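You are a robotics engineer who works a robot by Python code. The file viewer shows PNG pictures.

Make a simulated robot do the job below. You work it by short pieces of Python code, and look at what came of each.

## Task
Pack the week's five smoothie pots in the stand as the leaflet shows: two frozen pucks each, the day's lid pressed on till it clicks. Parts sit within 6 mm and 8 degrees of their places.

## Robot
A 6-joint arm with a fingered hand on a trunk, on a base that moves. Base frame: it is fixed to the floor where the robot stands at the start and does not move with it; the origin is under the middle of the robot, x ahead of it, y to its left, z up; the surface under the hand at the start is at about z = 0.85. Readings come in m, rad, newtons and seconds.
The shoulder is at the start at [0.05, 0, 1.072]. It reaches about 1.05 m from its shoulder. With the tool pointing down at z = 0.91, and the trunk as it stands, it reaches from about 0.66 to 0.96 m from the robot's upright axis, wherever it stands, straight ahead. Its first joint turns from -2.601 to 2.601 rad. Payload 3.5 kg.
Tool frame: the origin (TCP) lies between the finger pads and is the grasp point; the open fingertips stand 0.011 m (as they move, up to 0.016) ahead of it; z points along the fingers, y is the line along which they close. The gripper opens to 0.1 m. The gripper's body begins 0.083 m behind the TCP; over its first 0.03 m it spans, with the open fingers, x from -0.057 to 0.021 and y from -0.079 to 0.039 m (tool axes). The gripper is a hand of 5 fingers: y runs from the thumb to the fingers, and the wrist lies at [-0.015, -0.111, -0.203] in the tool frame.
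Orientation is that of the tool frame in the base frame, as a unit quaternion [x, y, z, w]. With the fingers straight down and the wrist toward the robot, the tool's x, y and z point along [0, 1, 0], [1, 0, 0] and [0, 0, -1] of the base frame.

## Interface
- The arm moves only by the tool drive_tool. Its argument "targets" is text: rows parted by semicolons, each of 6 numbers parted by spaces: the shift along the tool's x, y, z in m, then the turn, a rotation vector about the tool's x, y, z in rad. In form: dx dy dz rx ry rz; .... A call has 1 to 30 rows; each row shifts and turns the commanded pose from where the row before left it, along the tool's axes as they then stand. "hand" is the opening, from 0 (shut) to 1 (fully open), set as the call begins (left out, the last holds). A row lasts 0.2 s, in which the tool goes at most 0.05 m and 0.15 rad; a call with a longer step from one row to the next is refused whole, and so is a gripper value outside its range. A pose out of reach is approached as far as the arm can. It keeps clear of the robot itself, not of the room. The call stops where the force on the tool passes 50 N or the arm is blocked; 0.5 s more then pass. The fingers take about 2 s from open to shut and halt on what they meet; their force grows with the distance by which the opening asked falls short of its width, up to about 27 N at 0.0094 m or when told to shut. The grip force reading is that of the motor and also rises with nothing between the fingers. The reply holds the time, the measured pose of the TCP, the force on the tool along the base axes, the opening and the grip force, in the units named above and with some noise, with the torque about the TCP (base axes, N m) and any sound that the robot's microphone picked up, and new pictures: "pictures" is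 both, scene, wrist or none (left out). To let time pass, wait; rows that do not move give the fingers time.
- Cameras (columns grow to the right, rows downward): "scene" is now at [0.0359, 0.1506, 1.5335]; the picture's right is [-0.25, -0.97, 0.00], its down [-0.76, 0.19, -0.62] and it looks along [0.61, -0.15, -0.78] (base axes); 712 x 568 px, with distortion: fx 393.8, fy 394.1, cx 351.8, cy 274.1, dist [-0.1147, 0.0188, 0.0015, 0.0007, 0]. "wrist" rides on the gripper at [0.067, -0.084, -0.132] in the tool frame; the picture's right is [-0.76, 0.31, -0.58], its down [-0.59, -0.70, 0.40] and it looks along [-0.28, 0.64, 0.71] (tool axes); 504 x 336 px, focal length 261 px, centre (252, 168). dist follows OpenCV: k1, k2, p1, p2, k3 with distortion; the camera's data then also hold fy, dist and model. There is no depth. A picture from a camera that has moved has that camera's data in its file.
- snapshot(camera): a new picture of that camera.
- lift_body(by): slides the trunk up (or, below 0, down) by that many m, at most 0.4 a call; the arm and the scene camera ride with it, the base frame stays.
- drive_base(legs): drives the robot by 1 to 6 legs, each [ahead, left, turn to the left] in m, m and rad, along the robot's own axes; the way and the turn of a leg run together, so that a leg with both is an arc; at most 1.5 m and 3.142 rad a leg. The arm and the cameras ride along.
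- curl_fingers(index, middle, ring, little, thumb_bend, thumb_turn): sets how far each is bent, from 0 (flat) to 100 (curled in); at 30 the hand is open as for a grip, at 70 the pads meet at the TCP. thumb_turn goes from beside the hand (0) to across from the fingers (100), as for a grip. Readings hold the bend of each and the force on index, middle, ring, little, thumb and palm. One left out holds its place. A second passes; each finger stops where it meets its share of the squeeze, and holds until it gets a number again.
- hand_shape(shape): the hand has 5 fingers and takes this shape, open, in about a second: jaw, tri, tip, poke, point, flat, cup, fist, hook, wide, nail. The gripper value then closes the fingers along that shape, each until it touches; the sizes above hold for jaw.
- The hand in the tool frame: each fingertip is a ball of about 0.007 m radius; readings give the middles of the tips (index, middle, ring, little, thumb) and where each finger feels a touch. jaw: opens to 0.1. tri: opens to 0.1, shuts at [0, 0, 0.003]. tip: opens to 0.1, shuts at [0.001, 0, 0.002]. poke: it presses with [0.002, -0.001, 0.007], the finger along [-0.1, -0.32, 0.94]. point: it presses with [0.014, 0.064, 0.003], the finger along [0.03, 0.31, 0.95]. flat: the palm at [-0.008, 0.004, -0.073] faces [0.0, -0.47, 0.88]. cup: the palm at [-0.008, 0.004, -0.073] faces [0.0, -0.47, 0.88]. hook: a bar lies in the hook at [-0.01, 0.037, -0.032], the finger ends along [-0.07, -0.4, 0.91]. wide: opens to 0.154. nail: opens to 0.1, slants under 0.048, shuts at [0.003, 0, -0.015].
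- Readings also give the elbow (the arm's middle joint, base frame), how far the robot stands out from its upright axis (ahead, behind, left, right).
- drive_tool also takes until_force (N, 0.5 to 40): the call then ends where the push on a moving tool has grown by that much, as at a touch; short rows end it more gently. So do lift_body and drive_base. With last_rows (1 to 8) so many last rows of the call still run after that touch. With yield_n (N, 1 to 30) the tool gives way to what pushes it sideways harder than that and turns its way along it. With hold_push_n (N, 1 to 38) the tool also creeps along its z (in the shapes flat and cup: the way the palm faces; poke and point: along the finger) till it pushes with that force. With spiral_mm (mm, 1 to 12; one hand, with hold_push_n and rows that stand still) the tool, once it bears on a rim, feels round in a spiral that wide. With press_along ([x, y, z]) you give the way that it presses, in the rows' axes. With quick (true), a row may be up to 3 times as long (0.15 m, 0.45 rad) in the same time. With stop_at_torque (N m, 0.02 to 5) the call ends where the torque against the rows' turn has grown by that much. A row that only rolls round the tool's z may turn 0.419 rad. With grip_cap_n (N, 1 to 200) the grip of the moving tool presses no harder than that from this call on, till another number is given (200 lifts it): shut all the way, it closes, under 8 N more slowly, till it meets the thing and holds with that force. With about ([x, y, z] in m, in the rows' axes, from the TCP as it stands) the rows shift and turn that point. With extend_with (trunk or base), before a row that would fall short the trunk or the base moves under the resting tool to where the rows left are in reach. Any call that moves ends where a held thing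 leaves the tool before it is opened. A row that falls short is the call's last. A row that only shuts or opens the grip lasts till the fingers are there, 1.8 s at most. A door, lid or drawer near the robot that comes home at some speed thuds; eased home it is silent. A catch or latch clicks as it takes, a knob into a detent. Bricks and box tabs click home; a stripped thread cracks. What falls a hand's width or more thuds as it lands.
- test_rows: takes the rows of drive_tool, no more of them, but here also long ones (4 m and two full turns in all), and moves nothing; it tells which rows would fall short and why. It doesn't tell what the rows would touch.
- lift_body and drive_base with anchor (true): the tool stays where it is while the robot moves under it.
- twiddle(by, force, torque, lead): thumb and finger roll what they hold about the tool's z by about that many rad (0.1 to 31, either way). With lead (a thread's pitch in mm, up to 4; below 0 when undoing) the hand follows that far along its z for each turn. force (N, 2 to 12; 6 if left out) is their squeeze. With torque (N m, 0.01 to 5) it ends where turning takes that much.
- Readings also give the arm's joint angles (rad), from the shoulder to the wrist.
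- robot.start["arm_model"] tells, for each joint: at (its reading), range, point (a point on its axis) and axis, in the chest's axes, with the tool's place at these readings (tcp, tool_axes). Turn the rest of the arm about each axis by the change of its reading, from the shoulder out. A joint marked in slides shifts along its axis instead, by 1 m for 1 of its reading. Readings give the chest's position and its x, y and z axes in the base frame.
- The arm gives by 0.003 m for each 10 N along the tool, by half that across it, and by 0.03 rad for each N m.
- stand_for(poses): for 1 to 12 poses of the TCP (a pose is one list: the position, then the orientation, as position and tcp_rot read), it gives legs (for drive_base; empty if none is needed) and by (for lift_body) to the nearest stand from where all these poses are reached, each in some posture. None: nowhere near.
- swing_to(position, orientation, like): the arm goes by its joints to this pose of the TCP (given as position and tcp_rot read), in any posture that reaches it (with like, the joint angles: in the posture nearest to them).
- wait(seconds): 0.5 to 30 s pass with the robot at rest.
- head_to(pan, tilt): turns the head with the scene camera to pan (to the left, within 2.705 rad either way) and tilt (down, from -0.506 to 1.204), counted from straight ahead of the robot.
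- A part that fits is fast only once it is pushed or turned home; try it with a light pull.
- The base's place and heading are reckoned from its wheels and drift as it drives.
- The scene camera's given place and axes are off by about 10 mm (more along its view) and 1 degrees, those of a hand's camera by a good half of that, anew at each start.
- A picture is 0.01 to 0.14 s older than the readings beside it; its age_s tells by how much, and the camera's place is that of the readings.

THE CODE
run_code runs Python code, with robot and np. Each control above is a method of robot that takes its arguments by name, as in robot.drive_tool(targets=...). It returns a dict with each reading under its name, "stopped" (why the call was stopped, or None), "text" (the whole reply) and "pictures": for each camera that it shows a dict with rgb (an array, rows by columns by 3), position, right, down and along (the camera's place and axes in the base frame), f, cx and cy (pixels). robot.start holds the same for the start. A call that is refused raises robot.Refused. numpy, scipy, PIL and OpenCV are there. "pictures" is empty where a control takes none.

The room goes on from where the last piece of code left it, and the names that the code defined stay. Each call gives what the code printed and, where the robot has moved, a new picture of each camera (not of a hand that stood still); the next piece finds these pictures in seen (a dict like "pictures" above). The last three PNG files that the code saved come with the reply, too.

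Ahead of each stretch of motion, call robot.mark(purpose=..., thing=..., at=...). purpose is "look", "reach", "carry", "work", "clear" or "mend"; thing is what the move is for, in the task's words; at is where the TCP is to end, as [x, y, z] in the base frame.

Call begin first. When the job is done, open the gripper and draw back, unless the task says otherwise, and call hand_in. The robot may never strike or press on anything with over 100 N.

Request:
begin()

```text
The code runs in /workdir/runs/start0.
time_s: 0.0
position: [0.5171, 0.1406, 1.1734]
tcp_rot: [0.708, 0.707, 0.0, 0.002]
contact_force: [0.4, 0.4, -0.3]
ft_torque: [0.02, 0.0, 0.02]
gripper_width: 0.0998
gripper_force: 0.0
shape: jaw
bend: [30.0, 30.0, 30.0, 30.0, 30.0, 98.0]
finger forces: [0.0, 0.0, 0.0, 0.0, 0.0, 0.0]
fingertips: [[0.0057, 0.055, 0.0001], [-0.0114, 0.0574, 0.0045], [-0.0282, 0.0569, 0.0003], [-0.0434, 0.0526, -0.0217], [0.0008, -0.058, 0.0035]]
joint angles: [-0.335, 2.248, 0.0, 0.005, -0.199, -1.628, 0.26]
elbow: [0.3345, 0.1015, 1.3145]
trunk travel left (down, up): [-0.567, 0.143]
robot x, y, heading: [0.0007, 0.0047, -0.005]
stands out: [0.588, 0.31, 0.31, 0.31]
chest position: [-0.0007, 0.0005, 1.0709]
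chest axes: [[1.0, 0.0, 0.001], [0.0, 1.0, -0.0009], [-0.001, 0.0009, 1.0]]
head pan, tilt: [-0.248, 0.897]
at 0 s; pictures: scene, wrist
```

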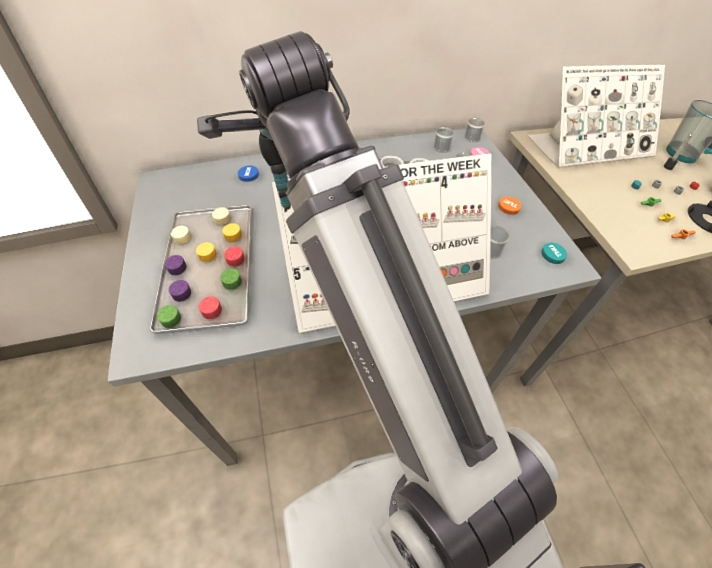

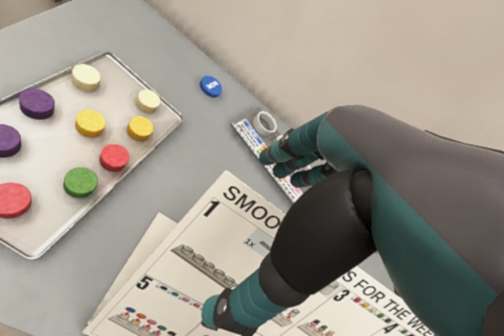

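```python
import numpy as np, cv2
from PIL import Image
s=robot.start
for k,v in s.items():
    if k not in('pictures','text'): print(k, v)
for c,p in s['pictures'].items():
    print(c,{k:(v if k!='rgb' else v.shape) for k,v in p.items()})
def save(img,name,box=None,sc=3):
    if box is not None:
        x0,y0,x1,y1=box; img=img[y0:y1,x0:x1]
    im=cv2.resize(img,None,fx=sc,fy=sc,interpolation=cv2.INTER_CUBIC)
    Image.fromarray(im).save(name)
save(s['pictures']['scene']['rgb'],'a.png',(100,90,620,400),3)
save(s['pictures']['wrist']['rgb'],'b.png',None,3)
print([m for m in dir(robot) if not m.startswith('_')])
```

```text
stopped None
time_s 0.0
position [0.5171, 0.1406, 1.1734]
tcp_rot [0.708, 0.707, 0.0, 0.002]
contact_force [0.4, 0.4, -0.3]
ft_torque [0.02, 0.0, 0.02]
gripper_width 0.0998
gripper_force 0.0
shape jaw
bend [30.0, 30.0, 30.0, 30.0, 30.0, 98.0]
finger forces [0.0, 0.0, 0.0, 0.0, 0.0, 0.0]
fingertips [[0.0057, 0.055, 0.0001], [-0.0114, 0.0574, 0.0045], [-0.0282, 0.0569, 0.0003], [-0.0434, 0.0526, -0.0217], [0.0008, -0.058, 0.0035]]
joint angles [-0.335, 2.248, 0.0, 0.005, -0.199, -1.628, 0.26]
elbow [0.3345, 0.1015, 1.3145]
trunk travel left (down, up) [-0.567, 0.143]
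robot x, y, heading [0.0007, 0.0047, -0.005]
stands out [0.588, 0.31, 0.31, 0.31]
chest position [-0.0007, 0.0005, 1.0709]
chest axes [[1.0, 0.0, 0.001], [0.0, 1.0, -0.0009], [-0.001, 0.0009, 1.0]]
head pan, tilt [-0.248, 0.897]
arm_model {'at': [-0.33493, 2.24781, 0.0, 0.00524, -0.19949, -1.62804, 0.25953], 'range': [[-2.56563, 2.56563], [0.66323, 2.40855], [0.0, 0.0], [0.0, 0.33161], [-2.86234, 2.86234], [-2.00713, 2.00713], [-3.00197, 3.00197]], 'point': [[0.051, -0.0009, -0.1297], [0.0511, -0.001, 0.0003], [0.3163, 0.091, 0.2256], [0.335, 0.0975, 0.2414], [0.335, 0.0975, 0.2414], [0.4086, 0.1231, 0.304], [0.4477, 0.1231, 0.2521]], 'axis': [[-0.001, 0.0009, -1.0], [0.3288, -0.9444, -0.0012], [0.0, 0.0, 0.0], [0.7368, 0.2557, 0.626], [0.7368, 0.2557, 0.626], [0.2052, -0.9666, 0.1533], [0.601, 0.0008, -0.7992]], 'slides': [False, False, False, True, False, False, False], 'tcp': [0.5196, 0.1383, 0.101], 'tool_axes': [[0.0, 1.0, 0.001], [1.0, 0.0, -0.001], [-0.001, 0.001, -1.0]]}
scene {'position': array([0.0359, 0.1506, 1.5335]), 'right': array([-2.453e-01, -9.695e-01,  7.000e-04]), 'down': array([-0.7569,  0.1911, -0.6249]), 'along': array([ 0.6057, -0.1538, -0.7807]), 'f': 393.8, 'cx': 351.8, 'cy': 274.1, 'fy': 394.1, 'dist': array([-0.1147,  0.0188,  0.0015,  0.0007,  0.    ]), 'model': 'radial', 'age_s': 0.056, 'rgb': (568, 712, 3)}
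wrist {'position': array([0.4326, 0.208 , 1.304 ]), 'right': array([ 0.3059, -0.7563,  0.5783]), 'down': array([-0.7022, -0.5894, -0.3996]), 'along': array([ 0.6429, -0.2838, -0.7114]), 'f': 261.3, 'cx': 252.0, 'cy': 168.0, 'age_s': 0.024, 'rgb': (336, 504, 3)}
['Refused', 'start']
at 0 s; pictures: a.png, b.png
```

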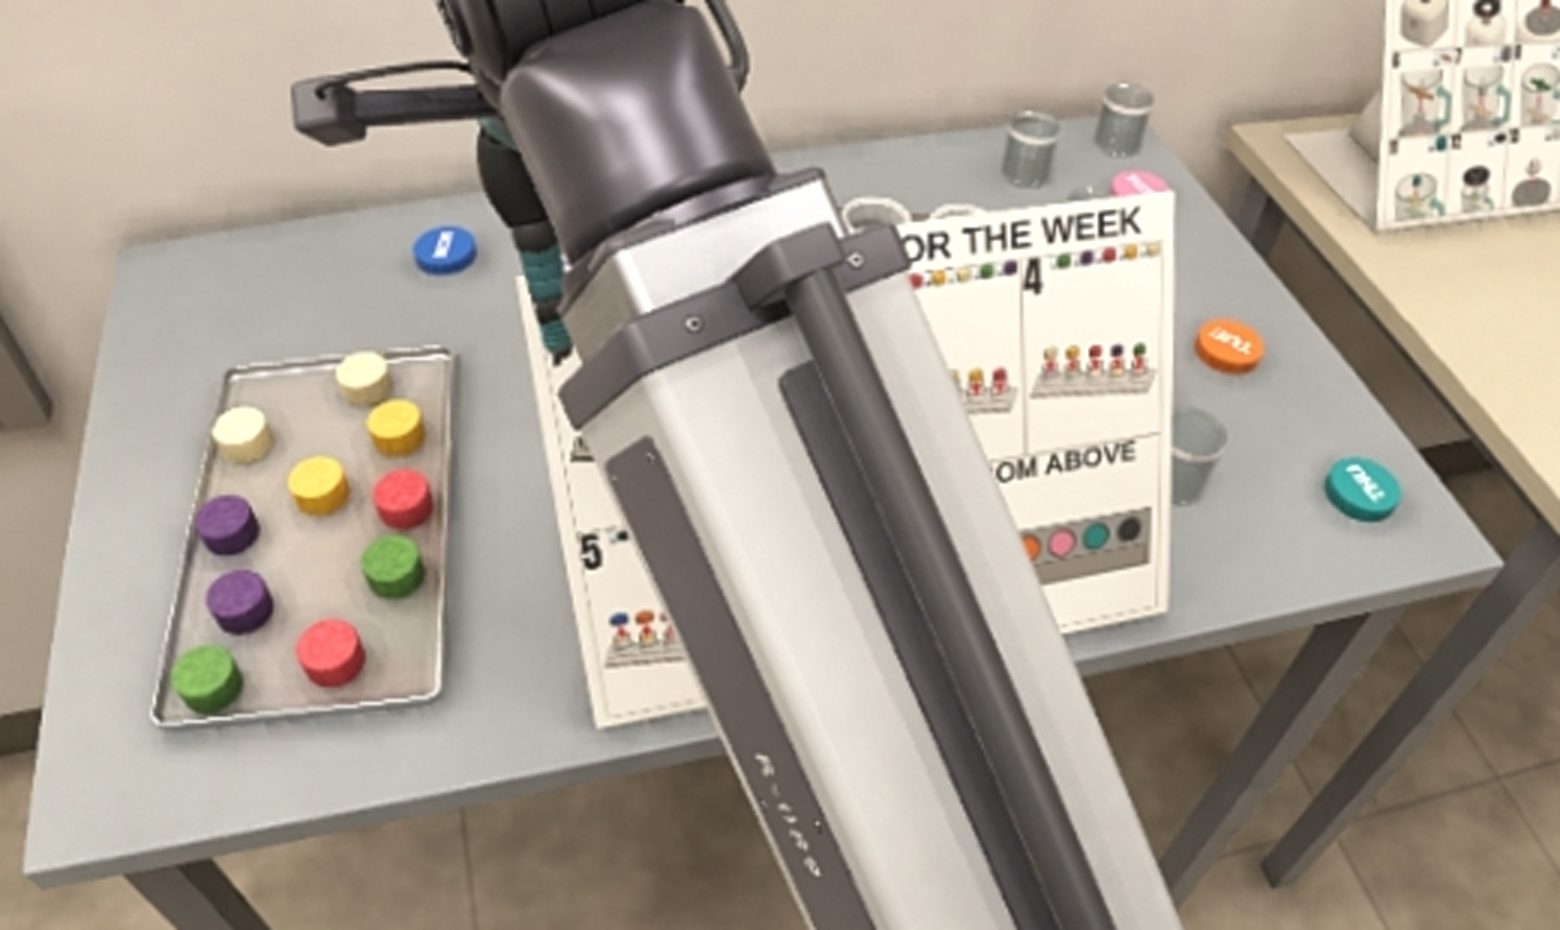

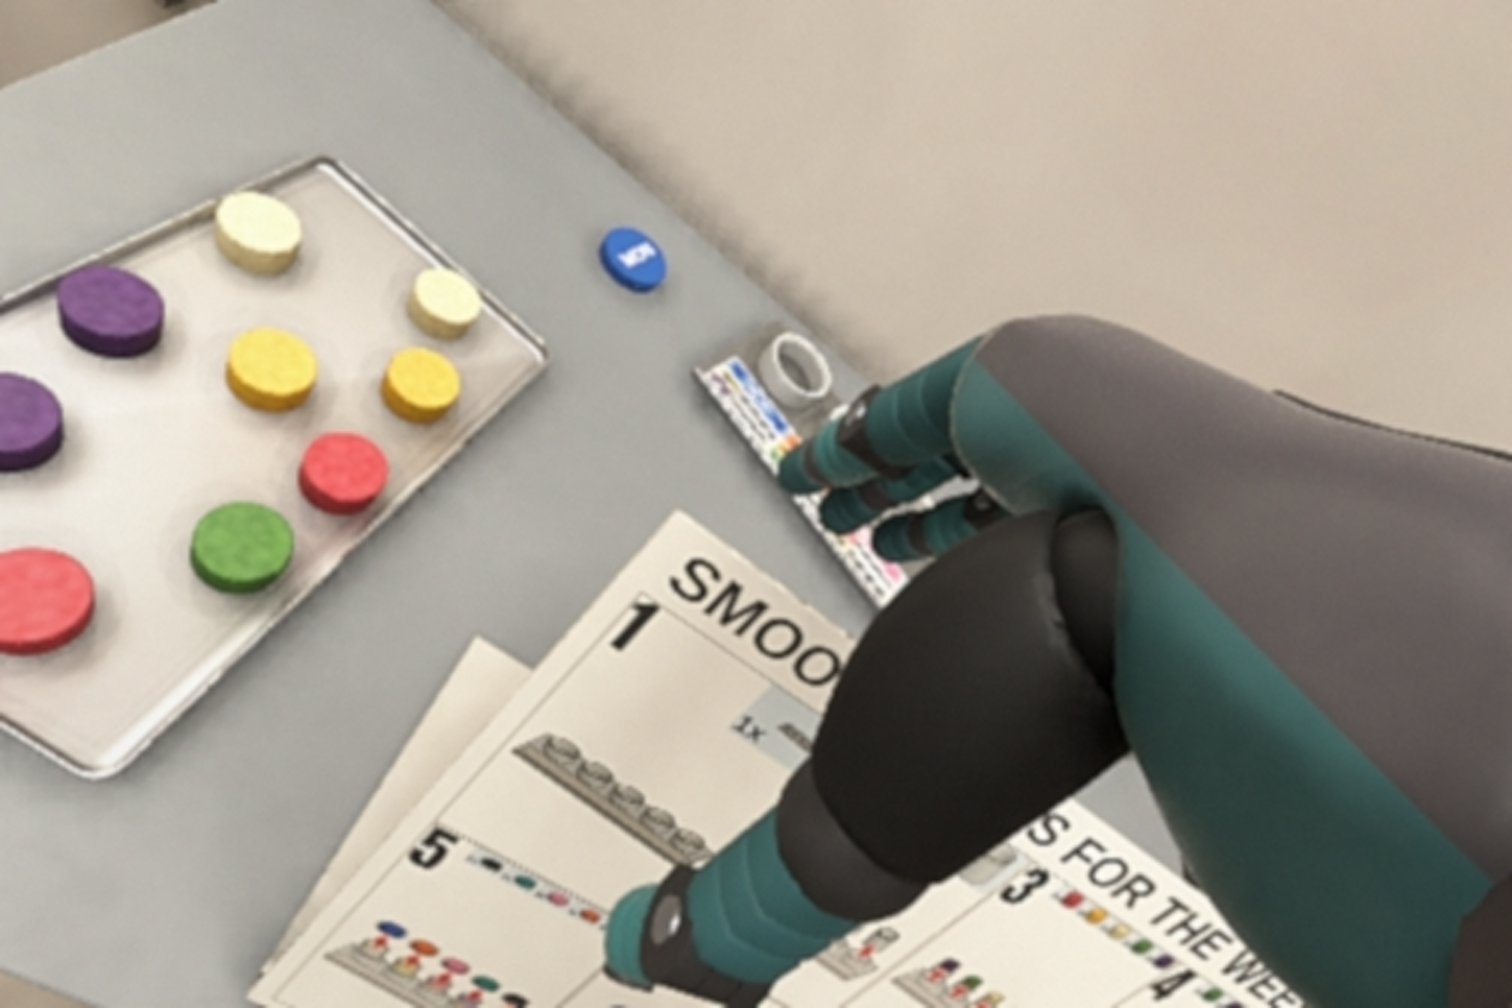

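```python
from scipy.spatial.transform import Rotation as Rot
np.set_printoptions(precision=4,suppress=True,linewidth=160)
def camK(p): return np.array([[p['f'],0,p['cx']],[0,p.get('fy',p['f']),p['cy']],[0,0,1.]])
def camR(p): return np.array([p['right'],p['down'],p['along']],float)
def camD(p): return np.array(p.get('dist',np.zeros(5)),float)
def ray(p,uv):
    x=cv2.undistortPointsIter(np.array([[uv]],float),camK(p),camD(p),None,None,(3,100,1e-9))[0,0]
    d=camR(p).T@np.array([x[0],x[1],1]); return d/np.linalg.norm(d)
def onz(p,uv,z):
    d=ray(p,uv); o=np.array(p['position']); return o+d*(z-o[2])/d[2]
def proj(p,X):
    X=np.atleast_2d(np.array(X,float)); c=(X-p['position'])@camR(p).T
    uv,_=cv2.projectPoints(c,np.zeros(3),np.zeros(3),camK(p),camD(p)); return uv[:,0]
def tri(obs):
    A=np.zeros((3,3));b=np.zeros(3)
    for p,uv in obs:
        d=ray(p,uv);M=np.eye(3)-np.outer(d,d);A+=M;b+=M@p['position']
    X=np.linalg.solve(A,b)
    return X,[np.round(proj(p,X)[0]-uv,1) for p,uv in obs]
S0=s['pictures']['scene'];W0=s['pictures']['wrist']
def a(u,v): return (100+(u+.5)/3-.5,90+(v+.5)/3-.5)
def b(u,v): return ((u+.5)/3-.5,(v+.5)/3-.5)
for n,u1,u2 in [('MON',(445,245),(634,256)),('cream1',(362,372),(446,295)),('cream2',(241,428),(258,222)),('yel1',(396,421),(422,378)),('yel2',(318,479),(272,360)),('red1',(403,491),(343,464)),('green1',(392,559),(241,538)),('purple1',(226,517),(110,302)),('leafTL',(517,277),(677,510)),('leafBL',(596,727),(247,998))]:
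    print(n,*tri([(S0,a(*u1)),(W0,b(*u2))]))
for n,u in [('tabFL',(25,872)),('tabFR',(1500,565)),('tabBL',(122,247)),('tabBR',(1140,117)),('potA',(1027,175)),('potB',(1119,145)),('potC',(1185,490)),('TUE',(1230,350)),('THU',(1362,495)),('WED',(1140,192)),('leafBR',(1167,610)),('leafBL',(596,727))]:
    print(n,onz(S0,a(*u),0.85))
```

```text
MON [0.9098 0.2136 0.9139] [array([-2.6,  1.6]), array([3.4, 1.2])]
cream1 [0.7528 0.2832 0.9272] [array([-1.5,  0.1]), array([1.6, 1.5])]
cream2 [0.7135 0.3715 0.9288] [array([-0.5, -0.1]), array([0.4, 0.7])]
yel1 [0.7055 0.2629 0.9143] [array([-1.8,  0.3]), array([2. , 1.5])]
yel2 [0.6598 0.32   0.9155] [array([-1.2, -0.1]), array([1.3, 1.3])]
red1 [0.6382 0.2624 0.9087] [array([-1.7,  0.3]), array([2.2, 1.5])]
green1 [0.5812 0.2735 0.904 ] [array([-1.3,  0.2]), array([1.8, 1.2])]
purple1 [0.635  0.382  0.9198] [array([-0.3, -0. ]), array([0.3, 0.4])]
leafTL [0.5837 0.1533 1.1154] [array([-1.4,  1.7]), array([ 3.9, -0.1])]
leafBL [0.4334 0.1558 0.8756] [array([-0.1,  0.1]), array([0.2, 0.1])]
tabFL [0.429  0.5321 0.85  ]
tabFR [ 0.4155 -0.5369  0.85  ]
tabBL [1.0966 0.5293 0.85  ]
tabBR [ 1.058  -0.5426  0.85  ]
potA [ 0.9787 -0.3737  0.85  ]
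potB [ 1.0107 -0.4937  0.85  ]
potC [ 0.5457 -0.3268  0.85  ]
TUE [ 0.6869 -0.4456  0.85  ]
THU [ 0.5062 -0.4668  0.85  ]
WED [ 0.9259 -0.4759  0.85  ]
leafBR [ 0.4428 -0.2592  0.85  ]
leafBL [0.4489 0.1558 0.85  ]
at 0 s; pictures: none, as the robot has not moved
```

```python
from scipy.spatial.transform import Slerp
from scipy.interpolate import CubicSpline
R0=np.array([[0,1,0],[1,0,0],[0,0,-1.]])   # columns: tool x,y,z in base
def Rz(a): return Rot.from_euler('z',a,degrees=True).as_matrix()
def Rtool(yaw=0,pitch=0,roll=0):
    # pitch>0: fingers point forward (along tool y); roll about tool y
    return Rz(yaw)@R0@Rot.from_euler('x',-pitch,degrees=True).as_matrix()@Rot.from_euler('y',roll,degrees=True).as_matrix()
last=dict(s); LOG=[]
def upd(r,tag=''):
    global last
    last=r; LOG.append((tag,r)); return r
def pose(r=None):
    r=r or last
    return np.array(r['position'],float),Rot.from_quat(r['tcp_rot']).as_matrix()
def rows_from(poses,start=None):
    p,R=start or pose(); out=[]
    for q,Q in poses:
        d=R.T@(q-p); w=Rot.from_matrix(R.T@Q).as_rotvec()
        out.append(np.r_[d,w]); p,R=q,Q
    return np.array(out)
def txt(rows): return '; '.join(' '.join('%.5f'%x for x in r) for r in rows)
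def dense(way,rad=0.05,start=None,n=40):
    # polyline with rounded corners; way: list of (pos,R)
    pts=[start or pose()]+[(np.array(p,float),R) for p,R in way]
    P=np.array([p for p,_ in pts]); N=len(P)
    sl=Slerp(np.arange(N),Rot.from_matrix([R for _,R in pts]))
    rads=np.broadcast_to(rad,(max(N-2,1),))
    L=np.linalg.norm(np.diff(P,axis=0),axis=1)+1e-9
    out=[];cur=0.
    def lin(t):
        i=min(int(t),N-2); return P[i]+(P[i+1]-P[i])*(t-i)
    for i in range(1,N):
        if i<N-1:
            ta=i-min(rads[i-1]/L[i-1],0.5); tb=i+min(rads[i-1]/L[i],0.5)
        else: ta=i
        for t in np.linspace(cur,ta,n): out.append((t,lin(t)))
        if i<N-1:
            A,B,C=lin(ta),P[i],lin(tb)
            for u in np.linspace(0,1,n): out.append(((1-u)**2*ta+2*u*(1-u)*i+u*u*tb,(1-u)**2*A+2*u*(1-u)*B+u*u*C))
            cur=tb
    T=np.clip([t for t,_ in out],0,N-1); X=np.array([x for _,x in out])
    return T,X,sl
def plan(way,rad=0.05,v=0.045,w=0.135,start=None,ease=True):
    T,X,sl=dense(way,rad,start); Rs=sl(T)
    dx=np.linalg.norm(np.diff(X,axis=0),axis=1); da=(Rs[:-1].inv()*Rs[1:]).magnitude()
    c=np.r_[0,np.cumsum(np.maximum(dx/v,da/w)+1e-12)]
    tot=c[-1]
    if ease and tot>1.5:
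        n=int(np.ceil(tot+1.1)); wt=np.ones(n); wt[0]=0.55; wt[-1]=0.35
    else:
        n=max(1,int(np.ceil(tot))); wt=np.ones(n)
    cs=np.cumsum(wt)/wt.sum()*tot
    Ts=np.clip(np.interp(cs,c,T),0,T[-1]); Xs=np.array([np.interp(cs,c,X[:,k]) for k in range(3)]).T
    return [(x,R) for x,R in zip(Xs,sl(Ts).as_matrix())]
def brief(r):
    p,R=pose(r)
    print('t',r['time_s'],'pos',p,'ypr',np.round(ypr(R),1),'F',r['contact_force'],'w',r['gripper_width'],'gF',r['gripper_force'],'stop',r['stopped'],'ff',r.get('finger forces'),'chestz',r['chest position'][2], 'snd',[l for l in r['text'].split('\n') if 'sound' in l.lower() or 'heard' in l.lower()])
def ypr(R):
    # inverse of Rtool
    e=Rot.from_matrix(R0.T@R).as_euler('ZXY',degrees=True); return np.array([-e[0],-e[1],e[2]])
def go(way,rad=0.05,v=0.045,w=0.135,tag='',ease=True,extra=0,**kw):
    ps=plan(way,rad,v,w,ease=ease); rows=rows_from(ps)
    if extra: rows=np.vstack([rows,np.zeros((extra,6))])
    k=int(np.ceil(len(rows)/30)); pics=kw.pop('pictures',None)
    for i,ch in enumerate(np.array_split(rows,k)):
        kk=dict(kw)
        if pics and i==k-1: kk['pictures']=pics
        r=upd(robot.drive_tool(targets=txt(ch),**kk),tag)
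        if r['stopped']: break
    brief(r); print('   err',np.round((pose(r)[0]-ps[-1][0])*1000,1),'mm',np.round(np.degrees(Rot.from_matrix(pose(r)[1]@ps[-1][1].T).as_rotvec()),2))
    return r
def test(way,rad=0.05):
    rows=rows_from(plan(way,rad)); r=robot.test_rows(targets=txt(rows[:30])); print(len(rows),r['text']); return r
print(ypr(Rtool(20,10,5)), Rtool(0,20)[:,2])
way=[([0.55,0.0,1.19],Rtool(-3)),([0.54,-0.22,1.2],Rtool(-8)),([0.45,-0.43,1.19],Rtool(-12))]
r=test(way,0.1)
```

```text
[20. 10.  5.] [ 0.342   0.     -0.9397]
15 every row is in reach
fingertips at the last pose, as now bent (base frame): [[0.507, -0.437, 1.188], [0.506, -0.454, 1.184], [0.502, -0.471, 1.188], [0.495, -0.484, 1.208], [0.396, -0.419, 1.185]]
at 0 s; pictures: scene, wrist
```

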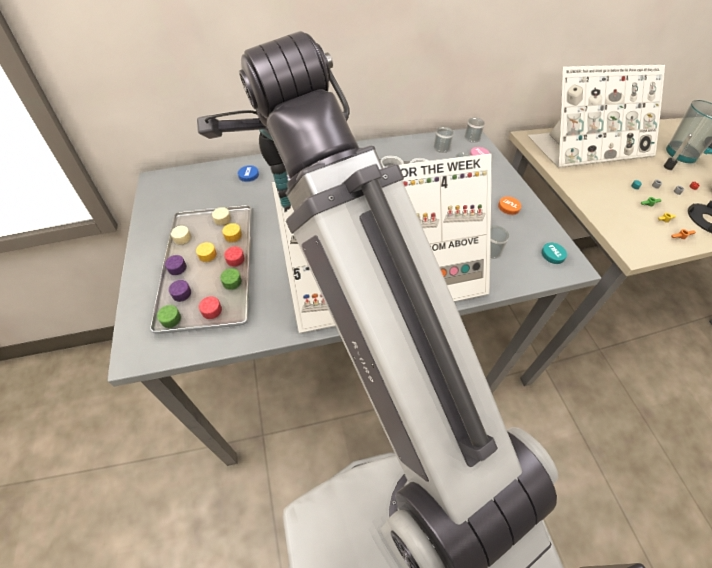

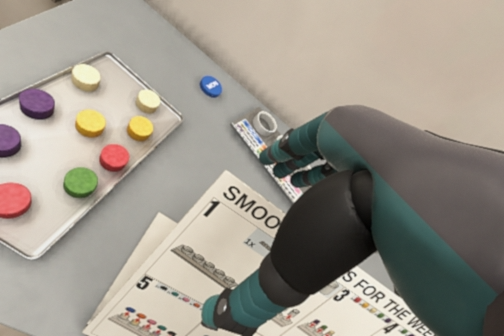

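```python
PICS={}
def snap(cam,name,n=4):
    ims=[];ps=[]
    for i in range(n):
        r=robot.snapshot(camera=cam); p=r['pictures'][cam]; ims.append(p['rgb'].astype(float)); ps.append(p)
    p=dict(ps[-1]); p['rgb']=np.clip(np.mean(ims,0)+.5,0,255).astype(np.uint8)
    for k in ('position','right','down','along'): p[k]=np.mean([q[k] for q in ps],0)
    p['state']={k:v for k,v in last.items() if k not in('pictures','text')}; p['cam']=cam
    PICS[name]=p; return p
r=robot.snapshot(camera='scene'); print(r.keys(), r['text'])
S0=snap('scene','S0');W0=snap('wrist','W0')
robot.mark(purpose='look',thing='the leaflet and the pots',at=[0.45,-0.43,1.19])
r=go(way,0.1)
S1=snap('scene','S1',8);W1=snap('wrist','W1')
save(S1['rgb'],'a.png',(260,130,520,345),6)
print(r['text'])
```

```text
dict_keys(['stopped', 'text', 'taken', 'pictures']) taken
t 4.2 pos [ 0.4526 -0.4315  1.1861] ypr [-11.9  -0.3   0.1] F [-0.6, 0.6, 0.2] w 0.0998 gF 0.1 stop None ff [0.0, 0.1, 0.1, 0.0, 0.0, 0.0] chestz 1.0716 snd []
   err [ 2.6 -1.5 -3.9] mm [0.2  0.31 0.14]
time_s: 4.2
position: [0.4526, -0.4315, 1.1861]
tcp_rot: [0.776, 0.63, -0.001, -0.003]
contact_force: [-0.6, 0.6, 0.2]
ft_torque: [-0.03, -0.02, -0.03]
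gripper_width: 0.0998
gripper_force: 0.1
shape: jaw
bend: [30.0, 30.0, 30.0, 30.0, 30.0, 98.0]
finger forces: [0.0, 0.1, 0.1, 0.0, 0.0, 0.0]
fingertips: [[0.0057, 0.055, 0.0001], [-0.0114, 0.0574, 0.0045], [-0.0282, 0.0569, 0.0003], [-0.0434, 0.0526, -0.0217], [0.0008, -0.058, 0.0035]]
joint angles: [0.963, 2.126, 0.0, 0.126, 0.422, -1.625, -0.625]
elbow: [0.2942, -0.3515, 1.3369]
joints allow a turn about the tool's z of: [1.92, -0.349]
trunk travel left (down, up): [-0.567, 0.143]
robot x, y, heading: [0.0007, 0.0047, -0.005]
stands out: [0.522, 0.31, 0.31, 0.497]
chest position: [-0.0003, 0.0, 1.0716]
chest axes: [[1.0, 0.0, 0.0011], [0.0, 1.0, 0.0003], [-0.0011, -0.0003, 1.0]]
head pan, tilt: [-0.248, 0.897]
at 4 s; pictures: scene, wrist, a.png
```

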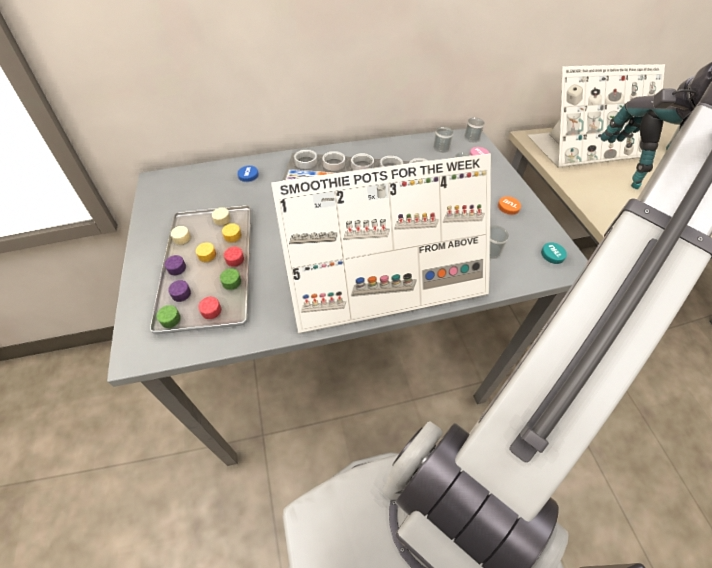

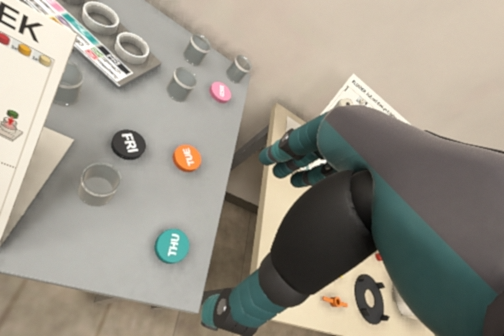

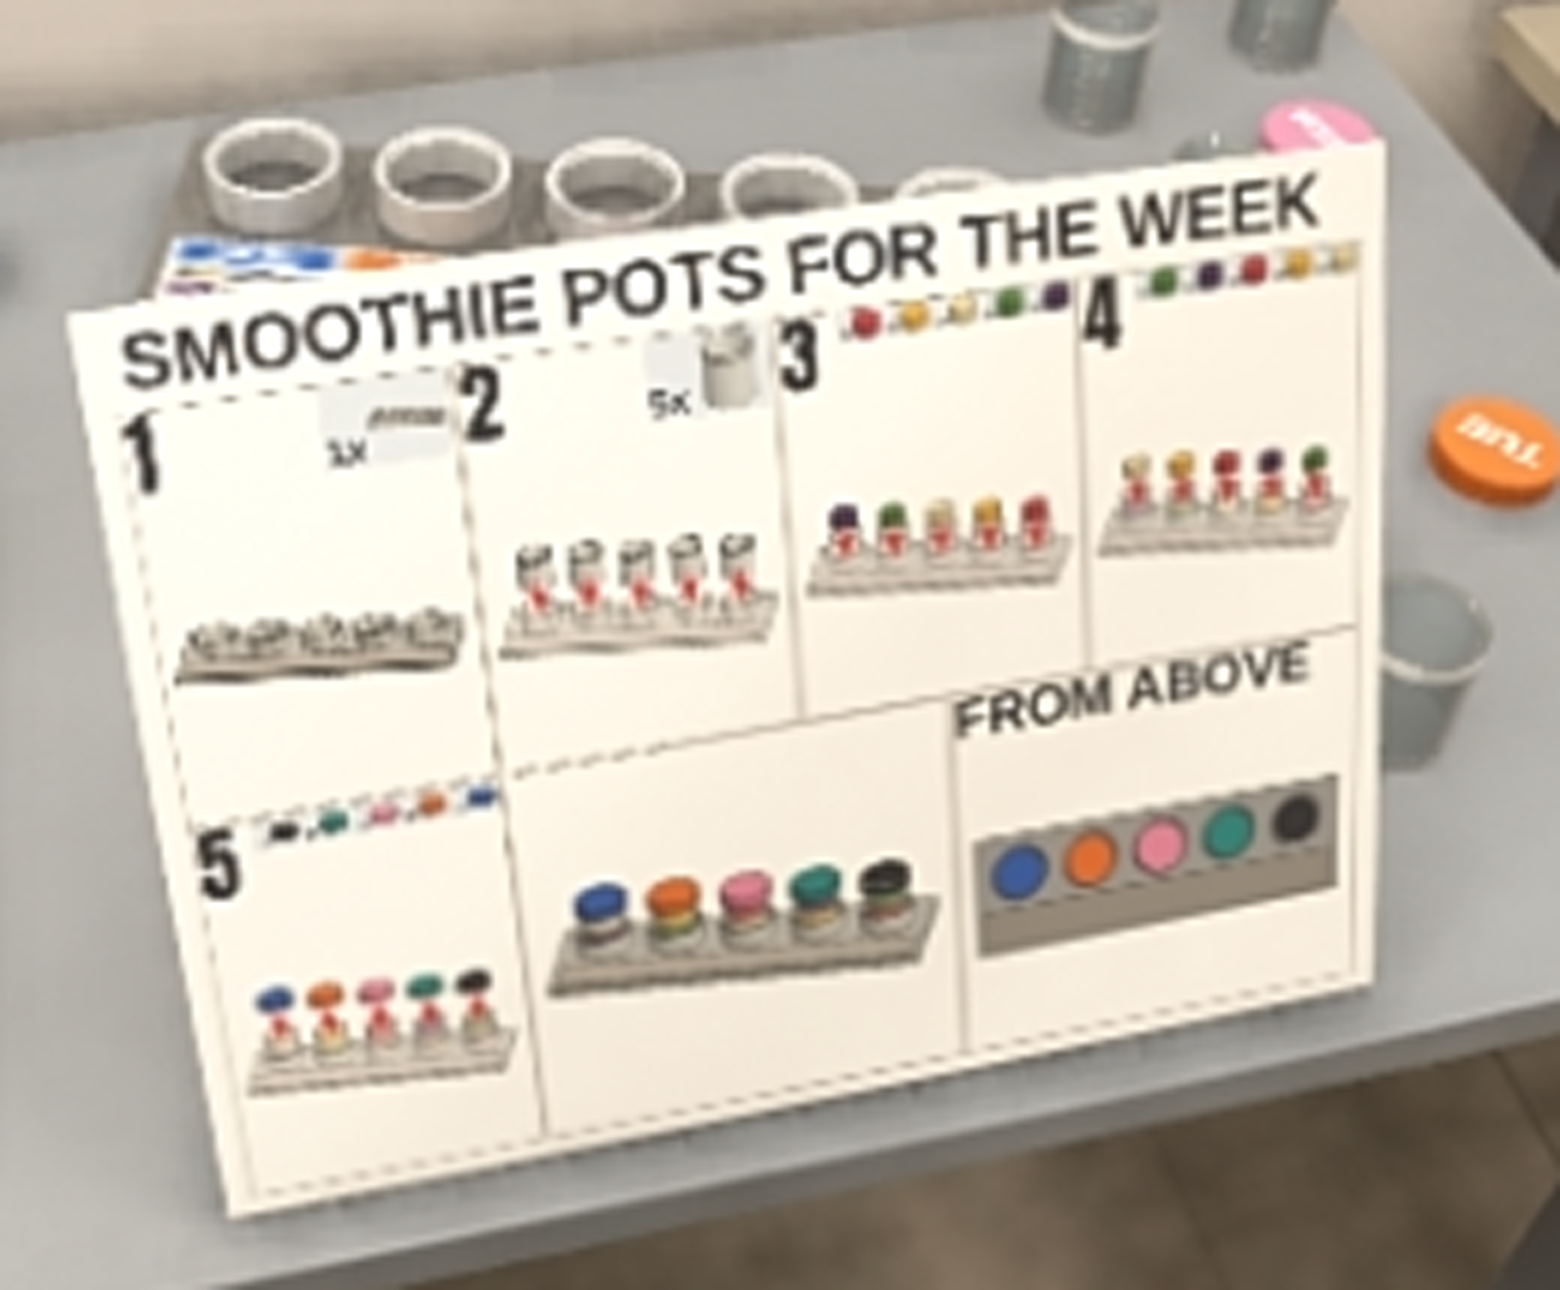

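```python
save(W1['rgb'],'a.png',(0,0,300,336),5)
save(S1['rgb'],'b.png',(385,168,495,240),14)
robot.mark(purpose='reach',thing='the pots, over the leaflet',at=[0.45,-0.43,1.19])
r=upd(robot.lift_body(by=0.14,anchor=True)); print(r['text'])
S2=snap('scene','S2',8);W2=snap('wrist','W2')
save(S2['rgb'],'c.png',(100,110,620,420),3)
```

```text
time_s: 6.8
position: [0.4514, -0.4312, 1.1859]
tcp_rot: [0.776, 0.63, -0.001, -0.003]
contact_force: [-0.3, 0.3, 0.7]
ft_torque: [0.02, -0.01, -0.01]
gripper_width: 0.0998
gripper_force: 0.0
shape: jaw
bend: [30.0, 30.0, 30.0, 30.0, 30.0, 98.0]
finger forces: [0.0, 0.0, 0.1, 0.0, 0.1, 0.0]
fingertips: [[0.0057, 0.055, 0.0001], [-0.0114, 0.0574, 0.0045], [-0.0282, 0.0569, 0.0003], [-0.0434, 0.0526, -0.0217], [0.0008, -0.058, 0.0035]]
joint angles: [0.965, 1.906, 0.0, 0.065, 0.429, -1.426, -0.716]
elbow: [0.288, -0.3436, 1.358]
trunk travel left (down, up): [-0.707, 0.003]
robot x, y, heading: [0.0007, 0.0047, -0.005]
stands out: [0.521, 0.31, 0.31, 0.497]
chest position: [-0.0009, -0.0006, 1.2102]
chest axes: [[1.0, 0.0, 0.0012], [0.0, 1.0, 0.0003], [-0.0012, -0.0003, 1.0]]
head pan, tilt: [-0.248, 0.897]
at 7 s; pictures: scene, wrist, a.png, b.png, c.png
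```

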